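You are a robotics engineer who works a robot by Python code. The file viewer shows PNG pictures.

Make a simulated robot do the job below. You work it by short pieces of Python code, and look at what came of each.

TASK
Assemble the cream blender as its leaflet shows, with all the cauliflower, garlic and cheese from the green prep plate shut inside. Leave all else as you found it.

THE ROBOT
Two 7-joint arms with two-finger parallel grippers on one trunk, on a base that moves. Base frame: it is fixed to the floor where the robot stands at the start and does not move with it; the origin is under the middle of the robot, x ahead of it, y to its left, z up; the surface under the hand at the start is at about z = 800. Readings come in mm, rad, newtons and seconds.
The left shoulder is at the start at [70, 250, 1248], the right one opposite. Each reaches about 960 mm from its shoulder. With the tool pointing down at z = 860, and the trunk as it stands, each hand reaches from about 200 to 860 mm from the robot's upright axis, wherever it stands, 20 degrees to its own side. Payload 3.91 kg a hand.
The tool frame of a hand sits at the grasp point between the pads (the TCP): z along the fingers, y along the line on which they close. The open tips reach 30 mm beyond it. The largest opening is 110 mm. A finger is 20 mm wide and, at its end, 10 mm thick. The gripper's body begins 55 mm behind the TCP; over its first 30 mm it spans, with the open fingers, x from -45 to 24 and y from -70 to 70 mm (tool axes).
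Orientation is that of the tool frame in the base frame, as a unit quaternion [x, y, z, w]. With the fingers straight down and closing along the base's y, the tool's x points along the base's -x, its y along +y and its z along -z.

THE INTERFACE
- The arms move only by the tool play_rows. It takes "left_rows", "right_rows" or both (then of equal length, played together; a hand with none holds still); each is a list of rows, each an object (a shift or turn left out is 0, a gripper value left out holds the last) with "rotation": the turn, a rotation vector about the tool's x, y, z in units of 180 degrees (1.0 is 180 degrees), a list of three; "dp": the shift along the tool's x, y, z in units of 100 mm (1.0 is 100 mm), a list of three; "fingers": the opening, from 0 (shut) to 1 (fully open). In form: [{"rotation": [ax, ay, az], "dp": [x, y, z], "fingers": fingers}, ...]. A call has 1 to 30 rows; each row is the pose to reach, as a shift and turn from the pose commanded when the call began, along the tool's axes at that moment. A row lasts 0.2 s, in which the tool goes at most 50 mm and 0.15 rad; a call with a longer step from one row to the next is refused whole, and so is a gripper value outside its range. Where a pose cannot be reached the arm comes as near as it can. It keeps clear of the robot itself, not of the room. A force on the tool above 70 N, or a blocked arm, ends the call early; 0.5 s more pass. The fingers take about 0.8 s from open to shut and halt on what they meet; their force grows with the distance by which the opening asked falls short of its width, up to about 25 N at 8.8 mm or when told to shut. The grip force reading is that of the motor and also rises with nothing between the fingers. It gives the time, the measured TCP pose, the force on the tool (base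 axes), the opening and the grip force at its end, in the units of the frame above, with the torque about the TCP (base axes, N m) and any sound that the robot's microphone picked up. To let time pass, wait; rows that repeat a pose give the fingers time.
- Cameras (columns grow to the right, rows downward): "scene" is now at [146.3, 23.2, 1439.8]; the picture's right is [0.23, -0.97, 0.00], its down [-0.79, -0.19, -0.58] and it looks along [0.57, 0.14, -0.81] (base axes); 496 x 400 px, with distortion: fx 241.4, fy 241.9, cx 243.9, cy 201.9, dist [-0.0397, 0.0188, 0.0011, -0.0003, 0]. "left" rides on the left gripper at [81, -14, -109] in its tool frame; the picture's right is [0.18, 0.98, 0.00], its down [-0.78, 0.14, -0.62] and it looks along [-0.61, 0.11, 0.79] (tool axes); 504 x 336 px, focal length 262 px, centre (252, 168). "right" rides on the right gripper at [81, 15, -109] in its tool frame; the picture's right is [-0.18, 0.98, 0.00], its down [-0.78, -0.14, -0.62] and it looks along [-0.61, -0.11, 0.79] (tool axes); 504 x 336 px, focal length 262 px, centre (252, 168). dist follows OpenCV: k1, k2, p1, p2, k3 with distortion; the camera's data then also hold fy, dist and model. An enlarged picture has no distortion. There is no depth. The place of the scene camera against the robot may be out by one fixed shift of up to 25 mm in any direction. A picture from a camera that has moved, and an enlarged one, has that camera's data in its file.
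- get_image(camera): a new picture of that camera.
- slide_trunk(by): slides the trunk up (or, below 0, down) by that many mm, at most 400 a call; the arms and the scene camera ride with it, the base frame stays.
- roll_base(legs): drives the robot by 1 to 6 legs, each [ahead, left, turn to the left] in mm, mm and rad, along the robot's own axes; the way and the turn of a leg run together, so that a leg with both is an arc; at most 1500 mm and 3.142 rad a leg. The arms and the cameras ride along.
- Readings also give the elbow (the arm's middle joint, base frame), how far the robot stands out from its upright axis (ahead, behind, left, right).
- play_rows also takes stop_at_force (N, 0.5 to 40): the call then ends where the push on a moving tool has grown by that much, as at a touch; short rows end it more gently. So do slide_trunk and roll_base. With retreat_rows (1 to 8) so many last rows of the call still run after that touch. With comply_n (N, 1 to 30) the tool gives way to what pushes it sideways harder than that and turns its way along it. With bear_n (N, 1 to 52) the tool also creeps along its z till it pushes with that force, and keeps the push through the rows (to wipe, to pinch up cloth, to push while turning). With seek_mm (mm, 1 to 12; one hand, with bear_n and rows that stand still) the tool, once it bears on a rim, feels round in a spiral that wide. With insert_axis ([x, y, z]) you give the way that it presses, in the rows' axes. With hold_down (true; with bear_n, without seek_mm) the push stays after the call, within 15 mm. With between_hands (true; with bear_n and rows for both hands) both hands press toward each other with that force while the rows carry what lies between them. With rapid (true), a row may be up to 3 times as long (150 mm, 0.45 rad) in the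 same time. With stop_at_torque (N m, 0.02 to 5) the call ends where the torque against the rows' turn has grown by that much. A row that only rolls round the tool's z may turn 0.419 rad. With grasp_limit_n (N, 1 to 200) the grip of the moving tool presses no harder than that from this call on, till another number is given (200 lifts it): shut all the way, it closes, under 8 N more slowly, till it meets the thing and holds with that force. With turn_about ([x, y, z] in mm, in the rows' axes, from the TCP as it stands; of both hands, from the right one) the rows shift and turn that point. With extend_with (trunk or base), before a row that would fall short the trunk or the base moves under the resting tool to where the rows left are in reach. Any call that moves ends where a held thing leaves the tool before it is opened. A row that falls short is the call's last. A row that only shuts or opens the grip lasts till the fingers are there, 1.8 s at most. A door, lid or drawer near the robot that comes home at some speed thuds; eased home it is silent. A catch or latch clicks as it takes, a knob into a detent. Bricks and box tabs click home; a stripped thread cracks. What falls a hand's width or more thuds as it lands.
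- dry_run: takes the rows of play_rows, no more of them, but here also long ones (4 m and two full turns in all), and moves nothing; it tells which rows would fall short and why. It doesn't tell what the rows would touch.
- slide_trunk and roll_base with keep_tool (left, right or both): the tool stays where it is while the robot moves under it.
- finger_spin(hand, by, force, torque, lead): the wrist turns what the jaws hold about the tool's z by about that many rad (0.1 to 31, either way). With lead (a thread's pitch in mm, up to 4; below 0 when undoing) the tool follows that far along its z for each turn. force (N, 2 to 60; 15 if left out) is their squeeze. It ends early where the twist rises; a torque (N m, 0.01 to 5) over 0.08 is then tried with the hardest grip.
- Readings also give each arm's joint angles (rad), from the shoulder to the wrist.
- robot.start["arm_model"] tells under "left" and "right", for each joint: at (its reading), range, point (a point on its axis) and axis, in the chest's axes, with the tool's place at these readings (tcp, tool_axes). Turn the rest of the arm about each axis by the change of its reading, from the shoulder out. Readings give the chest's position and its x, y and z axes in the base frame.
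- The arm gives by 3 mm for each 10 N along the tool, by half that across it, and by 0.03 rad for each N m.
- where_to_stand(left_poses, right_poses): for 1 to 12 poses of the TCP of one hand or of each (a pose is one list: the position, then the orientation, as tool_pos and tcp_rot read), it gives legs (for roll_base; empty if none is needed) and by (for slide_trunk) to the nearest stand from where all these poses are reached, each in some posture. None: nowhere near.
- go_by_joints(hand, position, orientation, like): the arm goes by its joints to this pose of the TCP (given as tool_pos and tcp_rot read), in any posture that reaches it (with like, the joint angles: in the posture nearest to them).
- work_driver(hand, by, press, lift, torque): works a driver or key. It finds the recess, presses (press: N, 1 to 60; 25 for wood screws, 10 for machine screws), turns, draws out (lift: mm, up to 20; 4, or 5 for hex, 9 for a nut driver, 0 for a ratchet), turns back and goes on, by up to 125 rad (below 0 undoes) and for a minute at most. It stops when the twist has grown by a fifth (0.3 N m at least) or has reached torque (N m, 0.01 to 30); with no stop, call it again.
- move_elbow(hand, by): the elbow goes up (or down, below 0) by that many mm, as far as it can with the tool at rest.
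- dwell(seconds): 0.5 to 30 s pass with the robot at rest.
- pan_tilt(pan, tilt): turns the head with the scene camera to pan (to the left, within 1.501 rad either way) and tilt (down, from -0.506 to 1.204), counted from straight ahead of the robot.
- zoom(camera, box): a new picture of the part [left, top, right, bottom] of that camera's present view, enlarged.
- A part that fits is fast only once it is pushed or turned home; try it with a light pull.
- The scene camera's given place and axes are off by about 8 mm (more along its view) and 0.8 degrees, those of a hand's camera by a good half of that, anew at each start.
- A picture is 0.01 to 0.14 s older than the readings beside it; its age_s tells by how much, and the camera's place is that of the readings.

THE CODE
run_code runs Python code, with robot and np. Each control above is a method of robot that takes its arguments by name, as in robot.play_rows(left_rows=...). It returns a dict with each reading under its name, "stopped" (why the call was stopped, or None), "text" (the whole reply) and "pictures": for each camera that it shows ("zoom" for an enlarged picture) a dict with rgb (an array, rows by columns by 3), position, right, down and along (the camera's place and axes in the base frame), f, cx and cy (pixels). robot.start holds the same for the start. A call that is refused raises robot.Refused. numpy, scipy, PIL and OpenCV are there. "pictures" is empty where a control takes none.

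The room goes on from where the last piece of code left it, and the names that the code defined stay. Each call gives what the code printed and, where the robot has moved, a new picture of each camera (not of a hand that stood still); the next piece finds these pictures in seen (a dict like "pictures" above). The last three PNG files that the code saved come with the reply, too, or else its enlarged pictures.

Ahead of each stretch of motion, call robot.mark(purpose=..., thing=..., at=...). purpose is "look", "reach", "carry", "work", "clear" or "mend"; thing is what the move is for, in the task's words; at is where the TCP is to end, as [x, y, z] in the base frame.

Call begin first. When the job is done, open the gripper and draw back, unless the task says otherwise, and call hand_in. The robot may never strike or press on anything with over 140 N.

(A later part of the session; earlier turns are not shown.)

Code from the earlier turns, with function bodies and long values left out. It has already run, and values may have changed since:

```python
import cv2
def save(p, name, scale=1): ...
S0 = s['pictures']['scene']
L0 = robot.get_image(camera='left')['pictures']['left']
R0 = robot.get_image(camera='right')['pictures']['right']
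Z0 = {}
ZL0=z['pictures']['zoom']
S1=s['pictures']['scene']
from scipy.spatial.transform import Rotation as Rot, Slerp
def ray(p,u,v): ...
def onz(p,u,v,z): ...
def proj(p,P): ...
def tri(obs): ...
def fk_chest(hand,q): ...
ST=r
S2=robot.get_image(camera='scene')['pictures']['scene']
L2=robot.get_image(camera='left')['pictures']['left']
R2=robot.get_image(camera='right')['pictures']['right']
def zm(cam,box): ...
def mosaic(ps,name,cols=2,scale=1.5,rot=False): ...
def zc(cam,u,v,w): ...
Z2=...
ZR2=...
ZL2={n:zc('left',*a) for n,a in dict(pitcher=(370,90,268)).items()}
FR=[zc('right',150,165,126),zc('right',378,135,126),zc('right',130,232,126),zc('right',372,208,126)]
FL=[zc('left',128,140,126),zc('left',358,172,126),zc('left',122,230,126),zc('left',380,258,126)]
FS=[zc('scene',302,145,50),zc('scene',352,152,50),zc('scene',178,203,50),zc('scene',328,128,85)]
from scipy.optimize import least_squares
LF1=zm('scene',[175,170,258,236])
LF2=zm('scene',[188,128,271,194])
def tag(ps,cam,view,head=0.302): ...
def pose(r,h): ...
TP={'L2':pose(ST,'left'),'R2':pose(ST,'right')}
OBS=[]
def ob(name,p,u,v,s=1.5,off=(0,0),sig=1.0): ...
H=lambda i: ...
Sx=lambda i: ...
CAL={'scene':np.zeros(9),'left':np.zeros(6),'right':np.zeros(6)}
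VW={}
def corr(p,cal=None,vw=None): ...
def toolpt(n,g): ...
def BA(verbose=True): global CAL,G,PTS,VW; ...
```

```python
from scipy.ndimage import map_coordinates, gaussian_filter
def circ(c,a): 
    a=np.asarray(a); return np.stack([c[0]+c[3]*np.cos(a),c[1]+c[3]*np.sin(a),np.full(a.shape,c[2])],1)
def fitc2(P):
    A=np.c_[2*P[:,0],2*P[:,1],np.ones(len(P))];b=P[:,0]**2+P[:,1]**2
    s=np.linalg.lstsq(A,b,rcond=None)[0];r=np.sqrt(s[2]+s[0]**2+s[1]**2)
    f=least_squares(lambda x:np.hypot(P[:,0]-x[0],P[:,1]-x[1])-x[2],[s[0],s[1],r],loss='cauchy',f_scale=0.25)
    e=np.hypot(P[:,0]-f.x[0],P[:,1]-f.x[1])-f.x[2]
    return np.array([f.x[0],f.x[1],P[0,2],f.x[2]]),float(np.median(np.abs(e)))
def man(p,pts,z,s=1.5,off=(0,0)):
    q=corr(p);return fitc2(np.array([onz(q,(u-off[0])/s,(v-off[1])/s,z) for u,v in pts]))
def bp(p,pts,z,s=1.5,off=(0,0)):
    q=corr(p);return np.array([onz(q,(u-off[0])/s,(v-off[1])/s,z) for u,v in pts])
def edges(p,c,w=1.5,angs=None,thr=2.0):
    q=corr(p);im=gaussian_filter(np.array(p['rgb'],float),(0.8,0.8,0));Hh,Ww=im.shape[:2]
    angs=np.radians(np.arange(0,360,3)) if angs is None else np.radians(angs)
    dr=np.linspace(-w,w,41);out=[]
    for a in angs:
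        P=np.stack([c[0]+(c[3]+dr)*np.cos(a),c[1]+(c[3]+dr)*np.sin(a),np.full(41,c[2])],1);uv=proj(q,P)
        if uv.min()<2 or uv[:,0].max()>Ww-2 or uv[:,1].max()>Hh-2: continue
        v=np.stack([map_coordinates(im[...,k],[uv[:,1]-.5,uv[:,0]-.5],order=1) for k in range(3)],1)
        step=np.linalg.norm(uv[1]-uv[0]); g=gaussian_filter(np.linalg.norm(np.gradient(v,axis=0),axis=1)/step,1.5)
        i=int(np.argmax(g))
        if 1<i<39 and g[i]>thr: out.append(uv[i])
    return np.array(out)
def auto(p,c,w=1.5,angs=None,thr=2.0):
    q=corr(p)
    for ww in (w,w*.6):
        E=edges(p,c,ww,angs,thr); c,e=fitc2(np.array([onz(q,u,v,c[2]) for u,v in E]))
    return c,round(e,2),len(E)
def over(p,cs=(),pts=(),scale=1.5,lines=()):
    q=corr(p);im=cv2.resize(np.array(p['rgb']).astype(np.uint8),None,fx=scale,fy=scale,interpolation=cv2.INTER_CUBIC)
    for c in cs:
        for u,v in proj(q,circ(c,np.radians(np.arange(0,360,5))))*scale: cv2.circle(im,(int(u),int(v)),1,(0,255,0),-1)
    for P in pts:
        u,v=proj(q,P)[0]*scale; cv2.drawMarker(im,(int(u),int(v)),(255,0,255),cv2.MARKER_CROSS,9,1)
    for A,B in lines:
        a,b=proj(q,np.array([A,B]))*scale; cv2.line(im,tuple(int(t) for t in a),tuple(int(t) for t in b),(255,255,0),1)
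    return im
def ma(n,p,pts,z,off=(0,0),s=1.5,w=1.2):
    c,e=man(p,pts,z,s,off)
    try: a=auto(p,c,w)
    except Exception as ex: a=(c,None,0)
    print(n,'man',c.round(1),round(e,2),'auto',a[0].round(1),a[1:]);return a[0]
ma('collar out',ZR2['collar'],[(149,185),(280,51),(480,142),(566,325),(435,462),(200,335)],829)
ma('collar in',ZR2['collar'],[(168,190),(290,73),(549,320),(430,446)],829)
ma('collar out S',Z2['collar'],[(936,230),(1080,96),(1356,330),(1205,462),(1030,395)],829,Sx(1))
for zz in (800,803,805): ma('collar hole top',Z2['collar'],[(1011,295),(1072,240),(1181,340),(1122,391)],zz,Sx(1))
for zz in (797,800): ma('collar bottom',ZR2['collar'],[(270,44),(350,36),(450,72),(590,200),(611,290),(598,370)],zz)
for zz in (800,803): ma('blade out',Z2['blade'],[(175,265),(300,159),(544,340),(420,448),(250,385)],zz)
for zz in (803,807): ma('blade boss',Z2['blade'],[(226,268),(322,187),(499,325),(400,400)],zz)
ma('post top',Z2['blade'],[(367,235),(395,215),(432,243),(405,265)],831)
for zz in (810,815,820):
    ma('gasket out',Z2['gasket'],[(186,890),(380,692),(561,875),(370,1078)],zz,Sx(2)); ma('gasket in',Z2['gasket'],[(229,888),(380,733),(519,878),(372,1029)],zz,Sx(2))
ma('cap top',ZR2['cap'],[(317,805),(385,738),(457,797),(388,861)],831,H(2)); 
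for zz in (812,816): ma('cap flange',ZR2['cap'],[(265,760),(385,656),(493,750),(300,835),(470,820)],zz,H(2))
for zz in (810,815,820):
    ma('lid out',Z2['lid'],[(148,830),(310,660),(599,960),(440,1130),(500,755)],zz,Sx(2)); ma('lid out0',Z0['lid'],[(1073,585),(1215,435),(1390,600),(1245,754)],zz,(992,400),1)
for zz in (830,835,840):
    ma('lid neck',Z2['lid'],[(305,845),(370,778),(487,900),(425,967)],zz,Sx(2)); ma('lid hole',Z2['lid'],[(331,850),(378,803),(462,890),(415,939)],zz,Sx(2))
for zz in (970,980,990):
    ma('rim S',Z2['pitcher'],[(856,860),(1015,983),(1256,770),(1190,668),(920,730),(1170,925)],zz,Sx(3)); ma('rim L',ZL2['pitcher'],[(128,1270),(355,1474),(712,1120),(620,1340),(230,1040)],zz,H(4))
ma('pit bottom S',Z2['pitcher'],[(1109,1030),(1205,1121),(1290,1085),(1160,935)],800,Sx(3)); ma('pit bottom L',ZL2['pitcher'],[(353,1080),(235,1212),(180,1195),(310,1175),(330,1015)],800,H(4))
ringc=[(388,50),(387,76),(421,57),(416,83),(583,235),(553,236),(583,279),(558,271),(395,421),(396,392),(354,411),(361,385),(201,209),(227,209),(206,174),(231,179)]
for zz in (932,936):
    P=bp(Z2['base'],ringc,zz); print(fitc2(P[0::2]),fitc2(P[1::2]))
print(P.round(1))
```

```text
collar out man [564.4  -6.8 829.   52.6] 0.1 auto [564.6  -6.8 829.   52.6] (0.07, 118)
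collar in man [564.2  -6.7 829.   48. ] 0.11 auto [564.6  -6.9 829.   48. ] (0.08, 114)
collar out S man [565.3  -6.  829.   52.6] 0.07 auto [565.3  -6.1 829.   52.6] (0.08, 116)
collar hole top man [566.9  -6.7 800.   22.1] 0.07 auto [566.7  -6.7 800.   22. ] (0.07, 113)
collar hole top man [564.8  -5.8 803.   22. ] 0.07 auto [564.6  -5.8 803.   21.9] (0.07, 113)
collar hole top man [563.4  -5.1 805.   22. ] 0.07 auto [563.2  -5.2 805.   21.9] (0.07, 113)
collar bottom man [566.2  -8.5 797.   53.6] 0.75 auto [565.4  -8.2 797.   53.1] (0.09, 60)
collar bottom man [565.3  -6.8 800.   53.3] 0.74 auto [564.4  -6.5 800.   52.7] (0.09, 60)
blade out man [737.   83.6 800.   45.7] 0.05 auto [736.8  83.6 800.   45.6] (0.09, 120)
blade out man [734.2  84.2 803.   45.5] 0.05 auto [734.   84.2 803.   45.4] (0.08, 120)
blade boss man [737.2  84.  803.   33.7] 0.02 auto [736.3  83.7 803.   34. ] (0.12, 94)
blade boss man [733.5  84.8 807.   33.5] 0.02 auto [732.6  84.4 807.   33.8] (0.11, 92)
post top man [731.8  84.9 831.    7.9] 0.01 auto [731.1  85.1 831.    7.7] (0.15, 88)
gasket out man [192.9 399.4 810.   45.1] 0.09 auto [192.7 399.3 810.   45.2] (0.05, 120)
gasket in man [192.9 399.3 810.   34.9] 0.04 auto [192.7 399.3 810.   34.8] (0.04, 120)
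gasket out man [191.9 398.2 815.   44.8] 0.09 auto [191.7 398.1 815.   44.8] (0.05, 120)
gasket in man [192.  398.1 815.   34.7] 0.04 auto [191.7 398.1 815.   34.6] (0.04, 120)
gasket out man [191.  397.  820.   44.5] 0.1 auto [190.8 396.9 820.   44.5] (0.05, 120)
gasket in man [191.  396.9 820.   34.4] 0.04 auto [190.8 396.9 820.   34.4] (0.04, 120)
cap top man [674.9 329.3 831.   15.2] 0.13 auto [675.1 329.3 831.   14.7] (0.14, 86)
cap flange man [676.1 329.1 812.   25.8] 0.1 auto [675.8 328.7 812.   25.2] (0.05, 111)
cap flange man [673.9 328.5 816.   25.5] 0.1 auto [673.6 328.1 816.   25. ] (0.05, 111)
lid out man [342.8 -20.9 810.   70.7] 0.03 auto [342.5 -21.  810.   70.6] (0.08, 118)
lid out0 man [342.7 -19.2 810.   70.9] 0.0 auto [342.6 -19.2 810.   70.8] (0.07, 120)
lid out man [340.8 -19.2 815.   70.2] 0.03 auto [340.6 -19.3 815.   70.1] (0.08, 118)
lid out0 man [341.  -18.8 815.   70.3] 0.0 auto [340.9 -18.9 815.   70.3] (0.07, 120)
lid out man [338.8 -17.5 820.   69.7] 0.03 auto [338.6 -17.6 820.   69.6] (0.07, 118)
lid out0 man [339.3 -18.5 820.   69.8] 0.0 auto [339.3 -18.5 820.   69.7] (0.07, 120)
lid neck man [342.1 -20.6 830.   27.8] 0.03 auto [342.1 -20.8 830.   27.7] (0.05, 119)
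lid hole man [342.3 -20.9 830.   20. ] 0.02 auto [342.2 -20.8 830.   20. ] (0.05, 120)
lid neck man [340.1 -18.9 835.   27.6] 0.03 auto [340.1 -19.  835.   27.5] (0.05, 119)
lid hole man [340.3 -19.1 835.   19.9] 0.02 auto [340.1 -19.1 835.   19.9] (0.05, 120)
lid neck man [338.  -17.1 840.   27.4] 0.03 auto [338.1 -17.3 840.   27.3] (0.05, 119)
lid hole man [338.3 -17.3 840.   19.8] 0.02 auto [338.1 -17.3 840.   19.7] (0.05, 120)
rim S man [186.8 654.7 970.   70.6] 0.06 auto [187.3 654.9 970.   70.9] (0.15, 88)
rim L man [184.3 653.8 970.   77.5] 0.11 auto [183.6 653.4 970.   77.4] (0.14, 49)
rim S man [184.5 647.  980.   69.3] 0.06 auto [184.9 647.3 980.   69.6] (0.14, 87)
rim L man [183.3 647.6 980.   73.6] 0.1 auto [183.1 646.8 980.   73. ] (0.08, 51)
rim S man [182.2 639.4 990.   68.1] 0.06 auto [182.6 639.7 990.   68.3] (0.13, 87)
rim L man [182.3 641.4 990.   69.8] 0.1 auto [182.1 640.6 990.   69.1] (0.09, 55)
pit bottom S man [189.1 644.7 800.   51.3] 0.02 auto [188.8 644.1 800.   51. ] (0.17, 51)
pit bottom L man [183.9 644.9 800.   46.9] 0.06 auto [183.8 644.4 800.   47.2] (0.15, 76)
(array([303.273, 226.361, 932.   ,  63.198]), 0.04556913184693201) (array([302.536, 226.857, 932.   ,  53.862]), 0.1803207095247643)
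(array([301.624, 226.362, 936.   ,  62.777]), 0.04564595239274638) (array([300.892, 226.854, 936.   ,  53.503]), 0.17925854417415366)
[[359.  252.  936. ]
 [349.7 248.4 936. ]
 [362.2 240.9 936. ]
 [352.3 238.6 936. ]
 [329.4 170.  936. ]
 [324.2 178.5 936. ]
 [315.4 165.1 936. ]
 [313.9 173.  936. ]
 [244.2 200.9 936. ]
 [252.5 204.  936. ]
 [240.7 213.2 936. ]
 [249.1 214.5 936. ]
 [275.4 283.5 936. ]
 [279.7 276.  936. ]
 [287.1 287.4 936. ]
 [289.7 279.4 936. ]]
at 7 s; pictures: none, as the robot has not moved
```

```python
def Rdown(psi): return Rot.from_euler('z',psi,degrees=True).as_matrix()@np.diag([-1.,1,-1])
def yaw(R): return np.degrees(np.arctan2(-R[1,0],-R[0,0]))
def rounded(pts,rad):
    pts=[np.array(p,float) for p in pts];out=[pts[0]]
    for i in range(1,len(pts)-1):
        a,b,c=pts[i-1],pts[i],pts[i+1];la,lc=np.linalg.norm(a-b),np.linalg.norm(c-b)
        r=rad[i-1] if hasattr(rad,'__len__') else rad
        ra=min(r,la*(1 if i==1 else .5));rc=min(r,lc*(1 if i==len(pts)-2 else .5))
        A=b+(a-b)/la*ra;C=b+(c-b)/lc*rc
        for t in np.linspace(0,1,20): out.append((1-t)**2*A+2*t*(1-t)*b+t*t*C)
    out.append(pts[-1]);out=np.array(out)
    s=np.r_[0,np.cumsum(np.linalg.norm(np.diff(out,axis=0),axis=1)+1e-9)]
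    return out,s
def prof(n,ramp=3):
    v=np.array([min(1,(i+1)/(ramp+.5),(n-i)/(ramp+1.)) for i in range(n)]);return np.cumsum(v)/v.sum()
def sm(x): x=np.clip(x,0,1);return x
def plan(p0,R0,pts,R1=None,rad=50,step=45,rwin=(0,1),n=None,nmin=2,rstep=0.135):
    P,s=rounded([p0]+list(pts),rad);R1=R0 if R1 is None else R1
    rv=Rot.from_matrix(R0.T@R1).as_rotvec();ang=np.linalg.norm(rv)
    for k in ([n] if n else range(nmin,80)):
        u=prof(k);w=sm((u-rwin[0])/(rwin[1]-rwin[0]))
        if np.diff(np.r_[0,u]).max()*s[-1]<=step and np.diff(np.r_[0,w]).max()*ang<=rstep: break
    return [(np.array([np.interp(ui*s[-1],s,P[:,j]) for j in range(3)]),R0@Rot.from_rotvec(rv*wi).as_matrix()) for ui,wi in zip(u,w)]
def torows(p0,R0,poses,fingers=None):
    rows=[]
    for i,(p,R) in enumerate(poses):
        d={'dp':[float(x) for x in R0.T@(p-p0)/100],'rotation':[float(x) for x in Rot.from_matrix(R0.T@R).as_rotvec()/np.pi]}
        if fingers is not None:
            f=fingers[i] if hasattr(fingers,'__len__') else fingers
            if f is not None: d['fingers']=float(f)
        rows.append(d)
    return rows
def mk(h,pts,R1=None,fingers=None,**kw):
    p0,R0=pose(ST,h);return torows(p0,R0,plan(p0,R0,pts,R1,**kw),fingers)
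STD=('t:','left_','right_','trunk travel','robot x','stands out','chest ','head pan')
def show(r,hs):
    print('stopped:',r['stopped'],'t',r.get('t'),'chest',r.get('chest position'))
    for l in r['text'].split('\n'):
        if not l.startswith(STD) or 'mean' in l: print('  >',l[:400])
    for h in hs:
        p,R=pose(r,h);print(' ',h,p,'yaw %.2f'%yaw(R),'z',R[:,2],'F',r[h+'_wrist_force'],'T',r[h+'_torque'],'gap',r[h+'_finger_gap'],'grip',r[h+'_grip_force'],'\n    q',r[h+'_joint angles'],'elbow',r[h+'_elbow'])
def play(left=None,right=None,**kw):
    global ST
    a={}
    if left is not None: a['left_rows']=left
    if right is not None: a['right_rows']=right
    r=robot.play_rows(**a,**kw);ST={**ST,**r};show(r,[k[:-5] for k in a]);return r
rows=mk('right',[[560,10,1000],[564.7,-6.5,882]],Rdown(8),rad=110,rwin=(0,.85))
print(len(rows),robot.dry_run(right_rows=rows)['text'])
robot.mark(purpose='reach',thing='blender collar',at=[565,-6.5,845])
r=play(right=rows)
```

```text
12 every row is in reach
stopped: None t 10.2 chest [-61.0, 166.0, 1347.6]
  > right joints allow a turn about the tool's z of: [5.934, -0.698]
  right [564.8  -7.3 882. ] yaw 8.26 z [-0.004  0.002 -1.   ] F [-0.2, 0.5, 0.9] T [0.02, 0.0, 0.0] gap 110.3 grip 0.0 
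    q [0.941, 0.955, -1.415, 1.625, -1.958, 1.23, -2.274] elbow [362.2, -291.2, 1207.4]
at 10 s; pictures: scene, right
```

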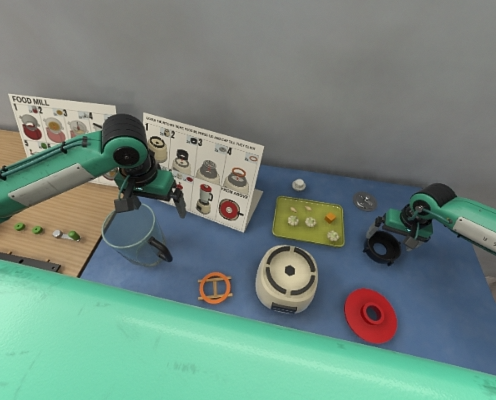

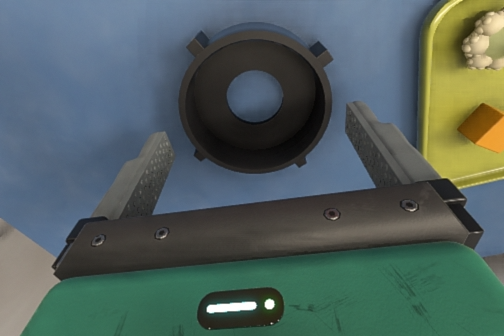

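```python
def shot(cam,view,u=None,v=None,w=None):
    p=robot.get_image(camera=cam)['pictures'][cam] if u is None else zc(cam,u,v,w)
    tag([p],cam,view,ST['robot x, y, heading'][2]);return p
def look(cam,view,P,size):
    f=shot(cam,view);q=corr(f);u,v=proj(q,P)[0]
    d=(np.array(P)-q['position'])@q['along'];w=float(np.clip(size*f['f']/d,45 if cam=='scene' else 72,490))
    return shot(cam,view,u,v,w)
p3=shot('right','r3',256,98,252);TP['R3']=pose(ST,'right')
for zz in (828,830,832): print(auto(p3,[564.7,-6.5,zz,52.6],2),auto(p3,[564.7,-6.5,zz,48],2))
for zz in (802,804): print(auto(p3,[564.7,-6.5,zz,22],2,angs=np.arange(100,280,3)))
s3=look('scene','s3',[564.7,-6.5,860],240)
c=auto(p3,[564.7,-6.5,829,52.6],2)[0]
p0,R0_=pose(ST,'right')
tips=[p0+R0_@np.array([a,b,30]) for a in(-10,10) for b in (-55.3,55.3)]
mosaic([over(p3,[c],[PTS[n] for n in 'A1 A2 B1 B2 C1 C2 D1 D2'.split()]+tips,scale=2.5)],'a.png',1,1)
mosaic([over(s3,[c],tips,scale=2)],'b.png',1,1)
```

```text
(array([565.236,  -6.015, 828.   ,  52.84 ]), 0.07, 118) (array([565.256,  -6.037, 828.   ,  48.236]), 0.06, 120)
(array([564.251,  -6.018, 830.   ,  52.207]), 0.06, 118) (array([564.275,  -6.037, 830.   ,  47.659]), 0.06, 120)
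(array([563.264,  -6.031, 832.   ,  51.57 ]), 0.07, 117) (array([563.285,  -6.043, 832.   ,  47.082]), 0.05, 120)
(array([564.54 ,  -5.983, 802.   ,  21.757]), 0.06, 60)
(array([563.718,  -5.982, 804.   ,  21.547]), 0.07, 60)
at 10 s; pictures: a.png, b.png
```

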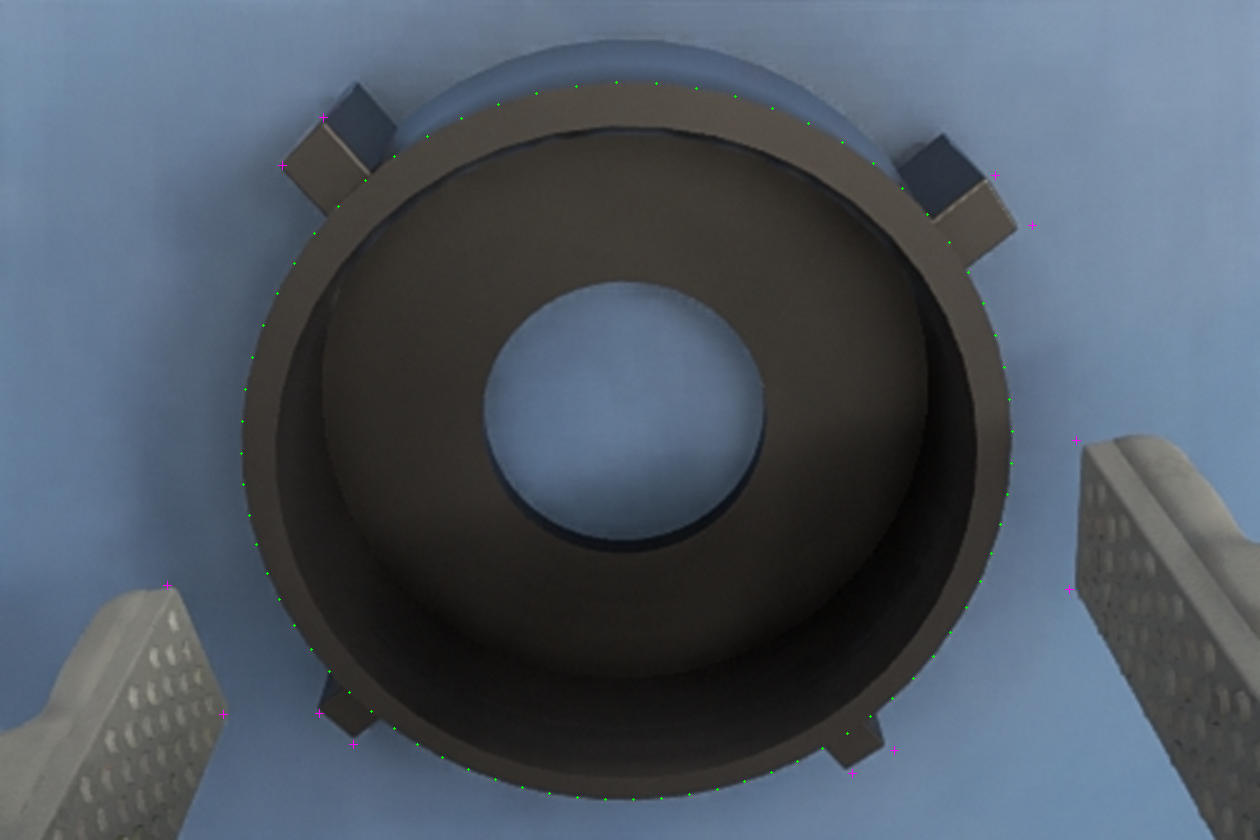

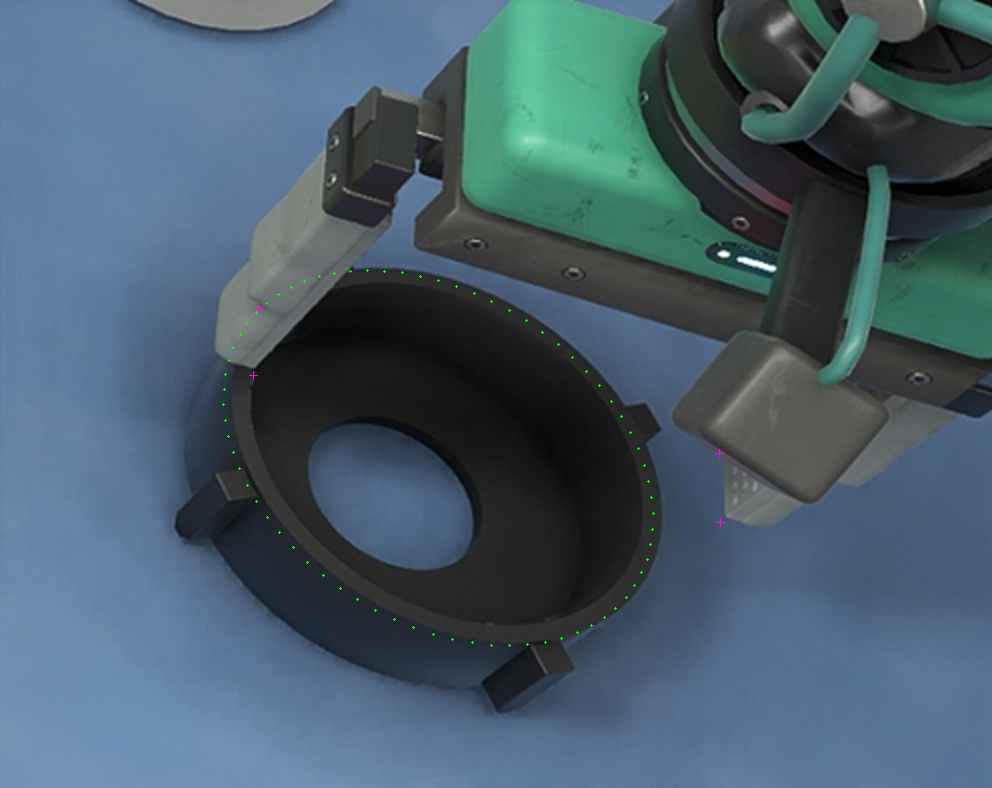

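```python
for n,u,v in [('C1',282,170),('C2',324,122),('D1',987,180),('D2',1017,229),('A1',886,744),('A2',846,768),('B1',354,738),('B2',317,707)]: ob(n,p3,u,v,2.5)
for n,u,v in [('C1',573,668),('C2',551,676),('D1',228,501),('D2',217,475),('B1',648,404),('B2',660,428)]: ob(n,s3,u,v,2)
for n,u,v in [('s+2',475,244),('s+1',573,274),('s-2',918,379),('f++',252,367),('f+-',726,519)]: ob(('R3',n),s3,u,v,2)
OBS=[o for o in OBS if not(o[0] in('chN','chL') and o[1]['view']=='s0')]
print(s3['position'],S2['position'],p3['position'])
BA()
c=auto(p3,[564.7,-6.5,829.5,52.5],2)[0];print(c)
assert np.hypot(c[0]-564.5,c[1]+6.1)<1.5
rows=mk('right',[[564.4,-6.2,872],[564.4,-6.2,845]],Rdown(8),rad=5,step=10,rwin=(0,.4))
r=play(right=rows,stop_at_force=6)
if r['stopped'] is None:
    r=play(right=[{'fingers':0.0}])
```

```text
[  69.5  227.3 1539.5] [  69.8  228.9 1539.1] [483.9  -3.3 993.1]
rms 0.619559545042522
scene [-0.118 -0.066 -0.424] [ -1.072   2.712  -2.378 -10.318   1.439  -5.195]
left [ 0.36  -0.056  0.226] [ 2.312 -2.815 -0.571]
right [ 0.153  0.029 -0.284] [-3.737  0.998 -3.066]
G [  9.686  55.885  30.017  23.568  25.233  45.969 -64.132]
l0 [-1.216  0.434 -1.751] [-0.047 -0.73  -0.151]
l2 [1.182 0.417 1.389] [-0.314  0.78   0.071]
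r2 [0.026 0.604 0.264] [ 0.253  0.02  -0.381]
r3 [-0.315 -0.366  0.06 ] [-0.25  -0.158  0.47 ]
s0 [-3.168 -0.052  0.602] [-0.097 -0.513  0.149]
s2 [ 0.772  0.583 -0.02 ] [-0.001  0.574 -0.07 ]
s3 [ 1.635  0.144 -0.413] [-0.074 -0.046 -0.091]
  big C2 s0 [ 2.828 -0.955]
A1 [608.2  33.7 828.5] [0.9 0.4 1.2]
A2 [613.1  27.7 827.9] [0.9 0.4 1.2]
B1 [605.3 -51.7 827.3] [1.  0.6 1.3]
B2 [599.3 -56.1 827.3] [0.9 0.6 1.3]
C1 [520.3 -47.5 827. ] [0.7 0.5 1.2]
C2 [515.2 -41.8 827.3] [0.7 0.5 1.2]
D1 [523.8  37.5 827.4] [0.7 0.4 1.1]
D2 [529.6  42.2 827.7] [0.7 0.4 1.1]
c1 [513.1 285.4 835.6] [1.1 0.5 2. ]
c2 [538.2 230.8 833.8] [1.  0.4 1.7]
c3 [524.  146.2 834.1] [1.  0.5 1.7]
cap [676.5 329.8 828.1] [1.8 0.6 2.3]
chF [604.1 183.8 825.6] [1.3 0.4 1.8]
chL [579.3 193.2 827.2] [1.5 0.6 2.6]
chN [570.  170.6 828.1] [1.4 0.6 2.5]
chR [594.  160.6 827.7] [1.3 0.5 1.8]
g1 [555.3 287.3 807.4] [1.2 0.5 2. ]
g2 [595.4 273.3 809.9] [1.4 0.5 2. ]
hx0 [316.  230.9 923.2] [1.  0.6 2.3]
hx1 [313.6 216.3 923.3] [1.1 0.6 2.3]
hx2 [299.7 211.4 921.8] [1.  0.6 2.3]
hx3 [287.  220.9 923.7] [0.9 0.5 2.3]
hx4 [289.7 235.4 923. ] [1.  0.6 2.3]
hx5 [303.7 240.3 924.2] [1.  0.6 2.3]
lfB2 [386.7 523.9 809.2] [1.3 0.6 2.1]
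lfBR [396.8 425.1 811. ] [0.9 0.5 1.4]
lfTR [ 527.6  439.9 1037.4] [0.8 0.8 1.2]
post [734.3  83.4 827.8] [2.2 0.5 2.3]
[564.544  -6.954 829.5    52.893]
stopped: None t 12.2 chest [-61.0, 166.1, 1347.5]
  > right joints allow a turn about the tool's z of: [5.934, -0.698]
  right [564.5  -6.  846.7] yaw 8.02 z [ 0.002  0.    -1.   ] F [0.4, -1.0, -0.6] T [-0.01, 0.04, -0.03] gap 110.3 grip 0.0 
    q [0.899, 0.916, -1.431, 1.557, -1.991, 1.173, -2.279] elbow [366.3, -282.8, 1190.8]
stopped: None t 13.2 chest [-61.1, 166.0, 1347.6]
  > left_mean force: [-0.13, 0.06, 0.01]
  > right_mean force: [-0.04, 0.21, 0.32]
  > right joints allow a turn about the tool's z of: [5.934, -0.698]
  right [565.1  -6.7 846.8] yaw 8.02 z [ 0.006  0.002 -1.   ] F [0.2, 0.5, 0.3] T [-0.04, 0.04, 0.01] gap 104.3 grip 25.1 
    q [0.897, 0.918, -1.431, 1.562, -1.995, 1.168, -2.276] elbow [362.7, -284.2, 1189.3]
at 13 s; pictures: scene, right
```

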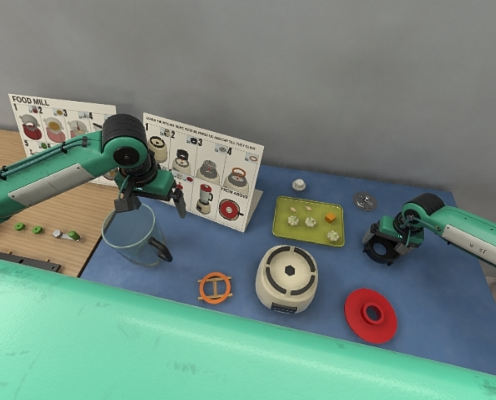

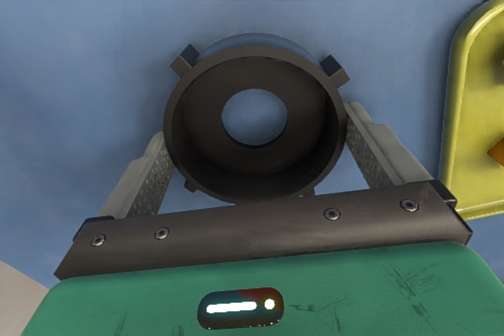

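```python
p4=shot('right','r4',256,115,270);TP['R4']=pose(ST,'right')
robot.mark(purpose='carry',thing='blender collar',at=[301.6,226,971])
rows=mk('right',[[555,2,960],[400,140,1025],[305,223,1020],[301.6,226,993]],Rdown(-12),rad=[70,60,25],rwin=(.1,.9))
print(len(rows),robot.dry_run(right_rows=rows)['text'])
r=play(right=rows)
p5=shot('right','r5',256,105,312);TP['R5']=pose(ST,'right')
s5=look('scene','s5',[301.6,226,960],210)
mosaic([over(p5,[[301.6,226,935,63],[301.6,226,935,54]],[PTS['hx%d'%i] for i in range(6)],scale=3)],'a.png',1,1)
mosaic([over(s5,[[301.6,226,935,63],[301.6,226,935,54]],scale=2.5)],'b.png',1,1)
```

```text
14 every row is in reach
stopped: None t 16.9 chest [-61.0, 168.5, 1348.4]
  > right joints allow a turn about the tool's z of: [4.189, -2.269]
  right [304.2 228.7 993.3] yaw -12.29 z [ 0.001 -0.006 -1.   ] F [-0.2, -1.1, -0.7] T [0.01, -0.01, 0.0] gap 104.3 grip 25.5 
    q [0.974, 0.485, -1.478, 2.178, -2.117, 1.707, -0.993] elbow [412.6, -122.9, 1142.1]
at 17 s; pictures: scene, right, a.png, b.png
```

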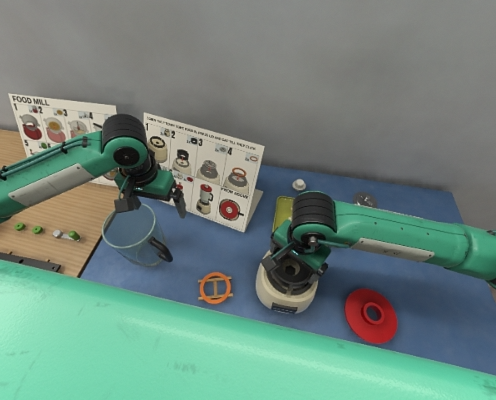

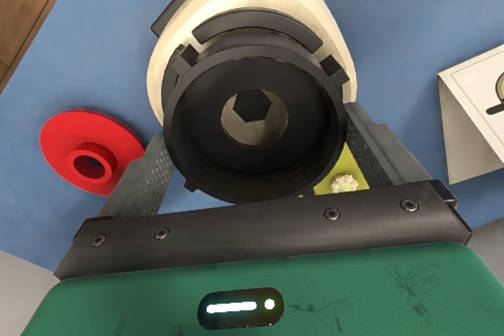

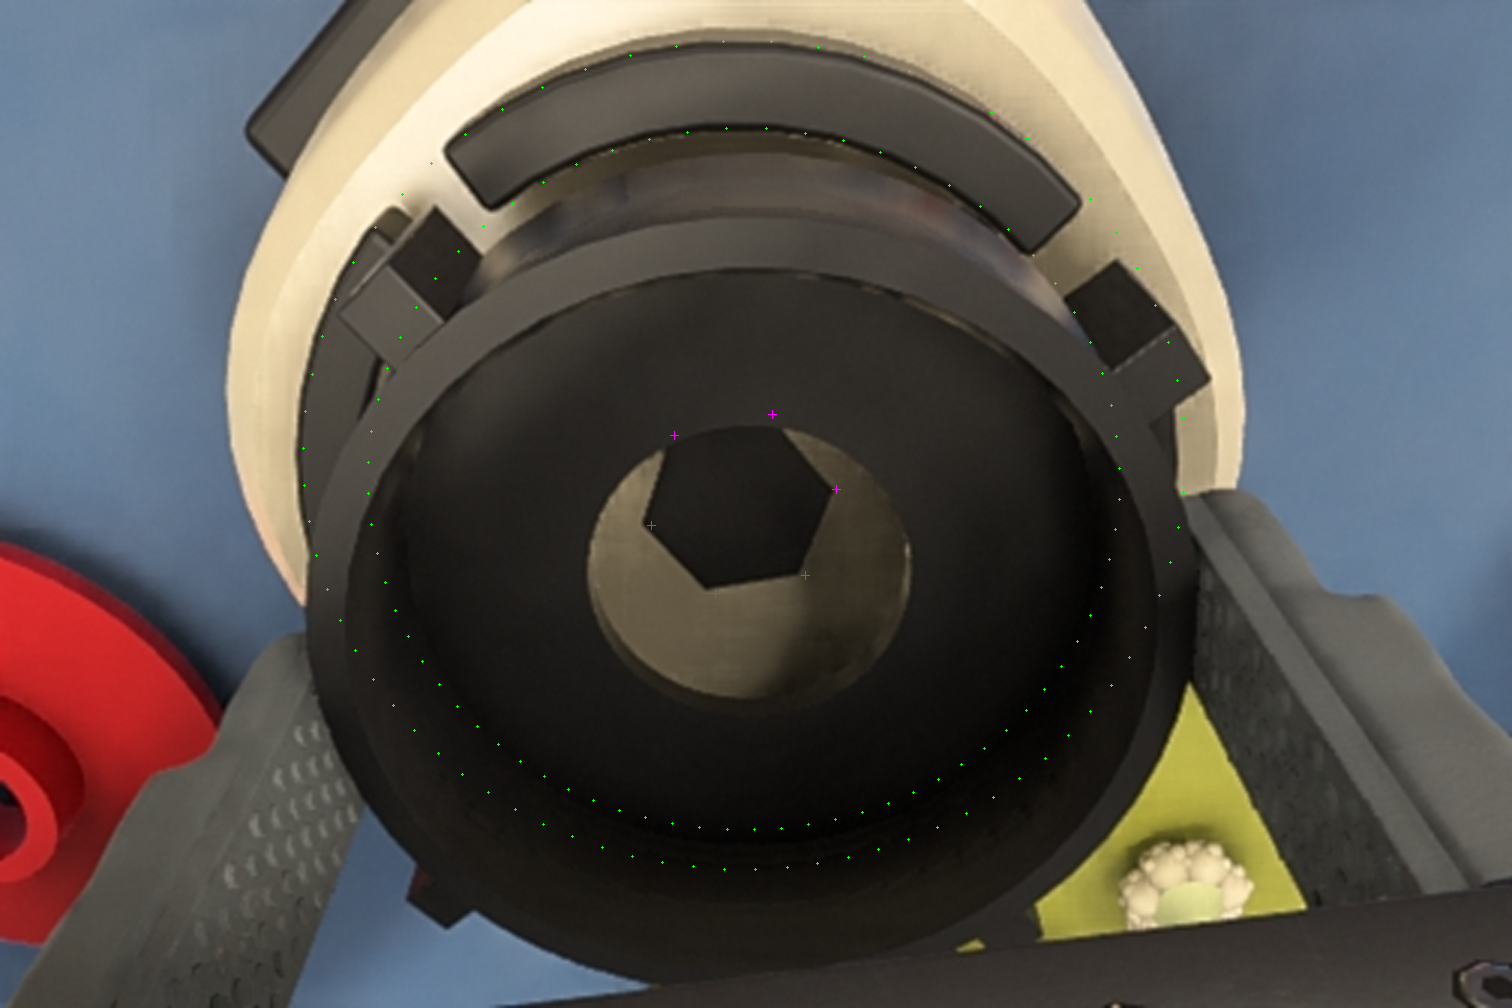

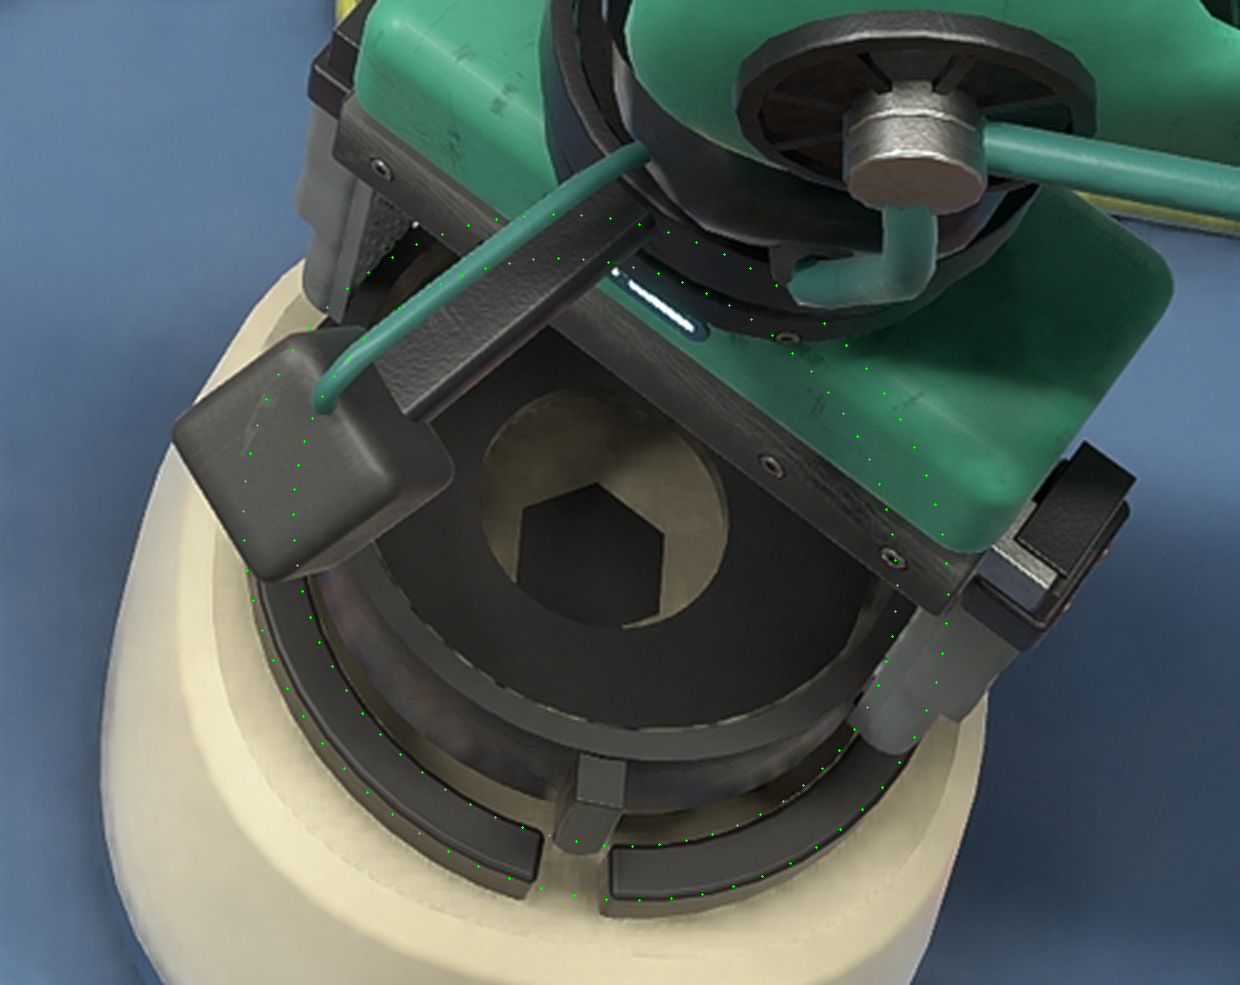

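```python
for n,u,v in [('hx2',642,524),('hx1',708,591),('hx0',801,574),('hx5',834,488)]: ob(n,p5,u,v,3)
for n,u,v in [('hx0',596,482),('hx1',664,531),('hx5',522,508)]: ob(n,s5,u,v,2.5)
for n,u,v in [('s+2',380,169),('s-1',770,464),('s-2',892,558)]: ob(('R5',n),s5,u,v,2.5)
# ring corners of the near-left segment
for n,a,b,c_,d in [('rg1o',(446,152),(532,879),(354,411),(700,276)),('rg1i',(490,210),(541,834),(361,385),(704,260)),('rg2o',(1082,203),None,(201,209),(594,172)),('rg2i',(1031,255),None,(227,209),(612,170))]:
    ob(n,p5,*a,3,sig=1.5)
    if b: ob(n,s5,*b,2.5,sig=1.5)
    ob(n,Z2['base'],*c_,sig=1.5); ob(n,Z0['base'],*d,1,off=(496,0),sig=1.5)
for n,a,b in [('hC1',(339,314),(624,807)),('hC2',(386,260),(575,802))]: ob(n,p5,*a,3);ob(n,s5,*b,2.5)
BA()
for zz in (974,975,976,977): print(auto(p5,[304,228.7,zz,52.4],2,angs=np.arange(60,280,3)),auto(p5,[304,228.7,zz,47.8],2,angs=np.arange(60,280,3)))
for zz in (934,935,936,937): print('ring',auto(p5,[301.6,226,zz,62.6],1,angs=np.r_[116:192:2,220:250:2]))
print(bp(p5,[(339,314),(386,260),(1175,324),(1211,379),(407,899),(446,928)],975,3))
```

```text
rms 0.657262362326289
scene [-0.275 -0.113 -0.413] [-1.013  2.136 -1.958 -9.018  1.497 -4.009]
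left [ 0.399 -0.048  0.224] [ 2.238 -2.725 -0.469]
right [ 0.204  0.066 -0.306] [-3.355  1.393 -2.902]
G [  9.667  55.862  30.022  23.419  25.255  45.998 -64.045]
l0 [-1.333  0.398 -1.702] [-0.04  -0.764 -0.161]
l2 [1.265 0.523 1.354] [-0.324  0.81   0.082]
r2 [-0.355  0.579 -0.111] [ 0.05  -0.382 -0.495]
r3 [-0.608  0.047 -0.171] [-0.609 -0.38   0.516]
r5 [ 0.518 -0.603  0.674] [0.892 0.341 0.07 ]
s0 [-3.465  0.329  0.226] [-0.112 -0.372  0.222]
s2 [ 0.713 -0.367  0.129] [-0.455  0.079 -0.861]
s3 [ 1.585  0.001 -0.89 ] [-0.127 -0.184 -0.154]
s5 [0.315 0.851 0.697] [0.582 0.507 0.744]
  big C2 s0 [ 2.847 -0.936]
  big hx5 s2 [ 0.06  -3.601]
  big C2 s3 [-2.407 -0.68 ]
A1 [607.9  33.8 828.7] [0.9 0.4 1.2]
A2 [612.8  27.9 828.1] [0.9 0.4 1.2]
B1 [605.  -51.5 827.5] [0.9 0.6 1.3]
B2 [599.  -55.9 827.5] [0.9 0.6 1.3]
C1 [520.1 -47.3 827.4] [0.7 0.5 1.2]
C2 [515.  -41.6 827.7] [0.7 0.5 1.2]
D1 [523.5  37.6 827.7] [0.7 0.4 1.1]
D2 [529.3  42.3 828. ] [0.7 0.4 1.1]
c1 [512.8 285.3 835.7] [1.  0.5 2. ]
c2 [537.9 230.8 834.1] [1.  0.4 1.7]
c3 [523.7 146.2 834.5] [1.  0.5 1.7]
cap [676.2 329.8 827.9] [1.8 0.6 2.3]
chF [603.8 183.8 825.7] [1.2 0.4 1.8]
chL [579.  193.2 827.2] [1.5 0.6 2.6]
chN [569.7 170.7 828.1] [1.4 0.6 2.5]
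chR [593.7 160.7 827.8] [1.3 0.5 1.8]
g1 [554.9 287.2 807.6] [1.2 0.5 2. ]
g2 [595.  273.3 810.1] [1.4 0.5 2. ]
hC1 [247.1 205.7 974.7] [0.6 0.5 1.8]
hC2 [244.4 212.7 974.2] [0.6 0.5 1.9]
hx0 [316.5 231.  923.9] [0.8 0.4 1.8]
hx1 [313.9 216.4 924.2] [0.8 0.3 1.7]
hx2 [299.7 211.3 923.2] [0.7 0.4 1.7]
hx3 [287.1 220.8 924.9] [0.8 0.5 2.2]
hx4 [289.8 235.4 924.1] [1.  0.6 2.2]
hx5 [304.7 240.8 924.6] [0.8 0.4 1.8]
lfB2 [386.8 523.8 808.6] [1.2 0.6 2.1]
lfBR [396.8 425.1 810.7] [0.9 0.4 1.4]
lfTR [ 527.4  439.8 1037.5] [0.8 0.8 1.2]
post [734.1  83.5 827.3] [2.2 0.5 2.2]
rg1i [250.1 213.9 932.3] [0.6 0.4 1.9]
rg1o [242.1 212.4 932.8] [0.6 0.4 1.9]
rg2i [279.6 275.5 936. ] [1.  0.7 2.6]
rg2o [275.6 282.7 937.2] [1.  0.8 2.8]
(array([303.731, 227.59 , 974.   ,  53.357]), 0.13, 69) (array([303.886, 227.521, 974.   ,  48.78 ]), 0.07, 71)
(array([303.124, 227.852, 975.   ,  52.946]), 0.1, 67) (array([303.291, 227.759, 975.   ,  48.403]), 0.05, 70)
(array([302.538, 228.076, 976.   ,  52.533]), 0.12, 67) (array([302.686, 227.992, 976.   ,  48.02 ]), 0.05, 70)
(array([301.947, 228.317, 977.   ,  52.124]), 0.11, 67) (array([302.103, 228.225, 977.   ,  47.653]), 0.07, 70)
ring (array([302.284, 225.695, 934.   ,  62.891]), 0.13, 42)
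ring (array([301.445, 225.899, 935.   ,  62.295]), 0.15, 40)
ring (array([301.565, 226.055, 936.   ,  62.263]), 0.1, 43)
ring (array([301.63 , 226.245, 937.   ,  62.211]), 0.09, 49)
[[246.92  205.961 975.   ]
 [244.275 213.067 975.   ]
 [279.246 283.176 975.   ]
 [286.182 285.601 975.   ]
 [317.484 171.028 975.   ]
 [324.273 173.259 975.   ]]
at 17 s; pictures: none, as the robot has not moved
```

```python
p0,R0_=pose(ST,'right')
t=p0+np.array([-0.9,-2.3,0])
rows=mk('right',[[t[0],t[1],987],[t[0],t[1],967]],Rdown(-11.9),rad=3,step=4,rwin=(0,.3))
r=play(right=rows,stop_at_force=5)
p6=shot('right','r6',256,105,312);s6=look('scene','s6',[301.6,226,950],210)
mosaic([p6,s6],'a.png',2,1.5)
```

```text
stopped: stopped in row 9 (right hand): the force on the tool changed by as much as was asked; the commanded pose now lies on the row's line, as far along as the tool got t 19.3 chest [-60.8, 168.4, 1348.3]
  > right joints allow a turn about the tool's z of: [4.363, -2.269]
  > stopped in row 9 (right hand): the force on the tool changed by as much as was asked; the commanded pose now lies on the row's line, as far along as the tool got
  right [302.2 225.9 971.2] yaw -11.82 z [ 0.002 -0.002 -1.   ] F [0.8, -0.1, -0.2] T [0.01, -0.05, -0.01] gap 104.3 grip 25.1 
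    q [0.948, 0.496, -1.508, 2.159, -2.162, 1.67, -1.014] elbow [409.9, -128.0, 1141.4]
at 19 s; pictures: scene, right, a.png
```

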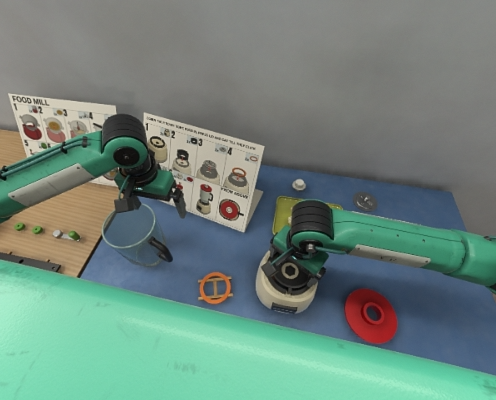

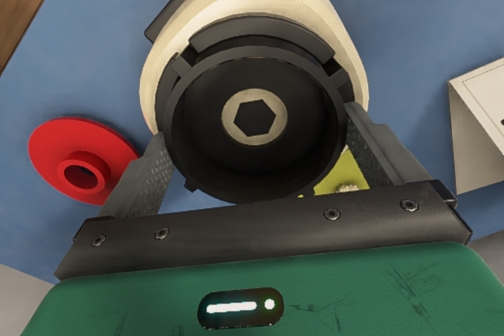

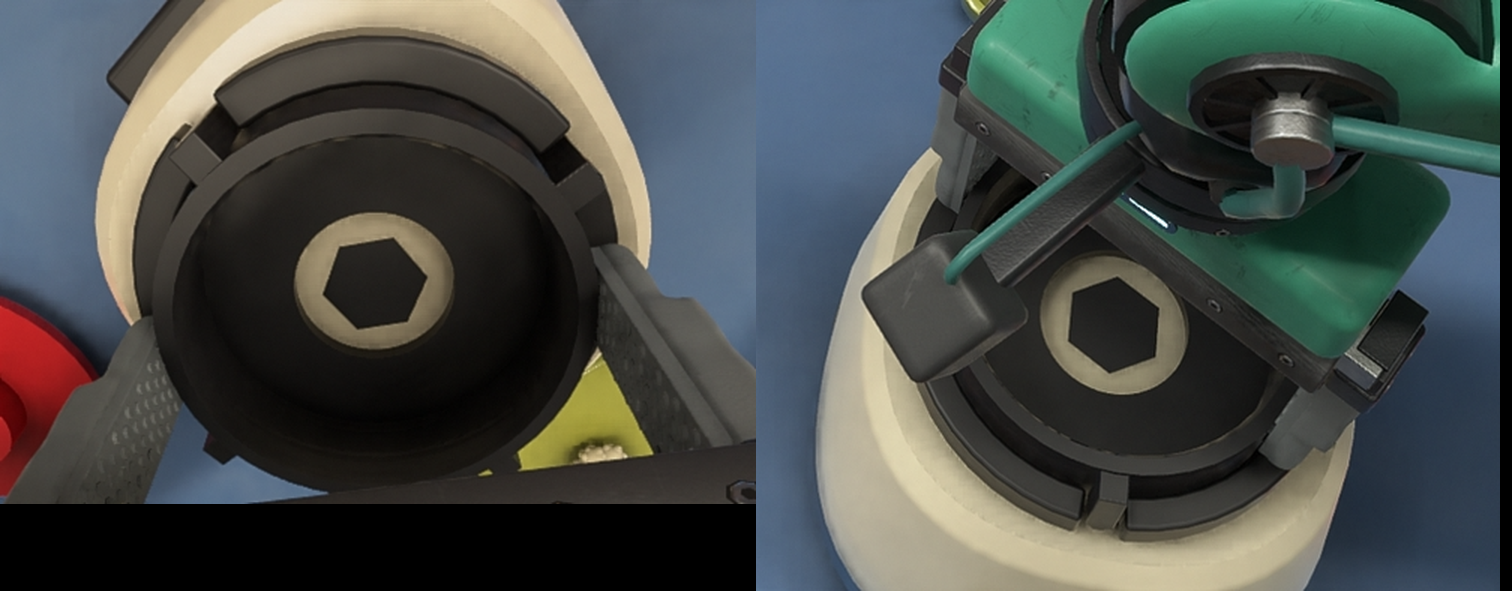

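```python
robot.mark(purpose='work',thing='blender collar',at=[302,226,971])
r=play(right=[{},{}],bear_n=12)
assert r['right_tool_pos'][2]>967
robot.mark(purpose='clear',thing='blender collar',at=[302,226,1010])
p0,R0_=pose(ST,'right')
r=play(right=[{'dp':[0,0,-.03]},{'dp':[0,0,-.035],'fingers':1.0},{'dp':[0,0,-.035],'fingers':1.0}])
assert r['right_finger_gap']>109
robot.mark(purpose='reach',thing='blender blade',at=[734,83.5,844])
rows=mk('right',[[p0[0],p0[1],1030],[480,170,1020],[720,88,940],[734,83.5,880]],Rdown(10),rad=[35,80,50],rwin=(.15,.9))
for i,rw in enumerate(rows):
    if i>=4: rw['fingers']=0.4
print(len(rows),robot.dry_run(right_rows=rows)['text'])
r=play(right=rows)
p7=look('right','r7',[734,83.5,812],150);TP['R7']=pose(ST,'right')
s7=look('scene','s7',[301.6,226,940],180)
cb=auto(p7,[734,83.5,802,45.5],3,angs=np.arange(90,290,3));print(cb)
mosaic([over(p7,[cb[0],[734,83.5,828,8]],scale=2.5)],'a.png',1,1);mosaic([s7],'b.png',1,2)
```

```text
stopped: None t 19.8 chest [-60.3, 166.9, 1348.2]
  > left_mean force: [-0.19, -0.16, 0.25]
  > right_mean force: [2.87, -0.96, 7.99]
  > right joints allow a turn about the tool's z of: [4.363, -2.269]
  right [302.2 225.7 971.1] yaw -11.93 z [ 0.004 -0.    -1.   ] F [4.7, -2.1, 12.6] T [-0.29, 0.11, -0.01] gap 104.3 grip 24.8 
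    q [0.948, 0.496, -1.508, 2.157, -2.166, 1.669, -1.016] elbow [409.9, -128.0, 1141.4]
stopped: None t 20.5 chest [-59.9, 167.4, 1347.7]
  > right joints allow a turn about the tool's z of: [4.363, -2.269]
  right [301.  226.5 970.8] yaw -11.82 z [ 0.  0. -1.] F [0.1, 0.2, 0.2] T [0.01, 0.01, 0.01] gap 110.1 grip 0.1 
    q [0.944, 0.494, -1.51, 2.157, -2.166, 1.665, -1.016] elbow [409.4, -130.8, 1138.2]
16 every row is in reach
stopped: None t 24.3 chest [-58.6, 167.7, 1347.7]
  > right joints allow a turn about the tool's z of: [5.76, -0.175]
  right [735.7  84.2 877.3] yaw 10.10 z [-0.002  0.004 -1.   ] F [0.0, -0.8, -0.6] T [-0.02, 0.02, 0.01] gap 43.4 grip 0.1 
    q [1.103, 0.48, -1.384, 0.812, -1.848, 1.258, -2.677] elbow [439.2, -112.5, 1187.9]
(array([735.277,  82.591, 802.   ,  45.258]), 0.07, 54)
at 24 s; pictures: scene, right, a.png, b.png
```

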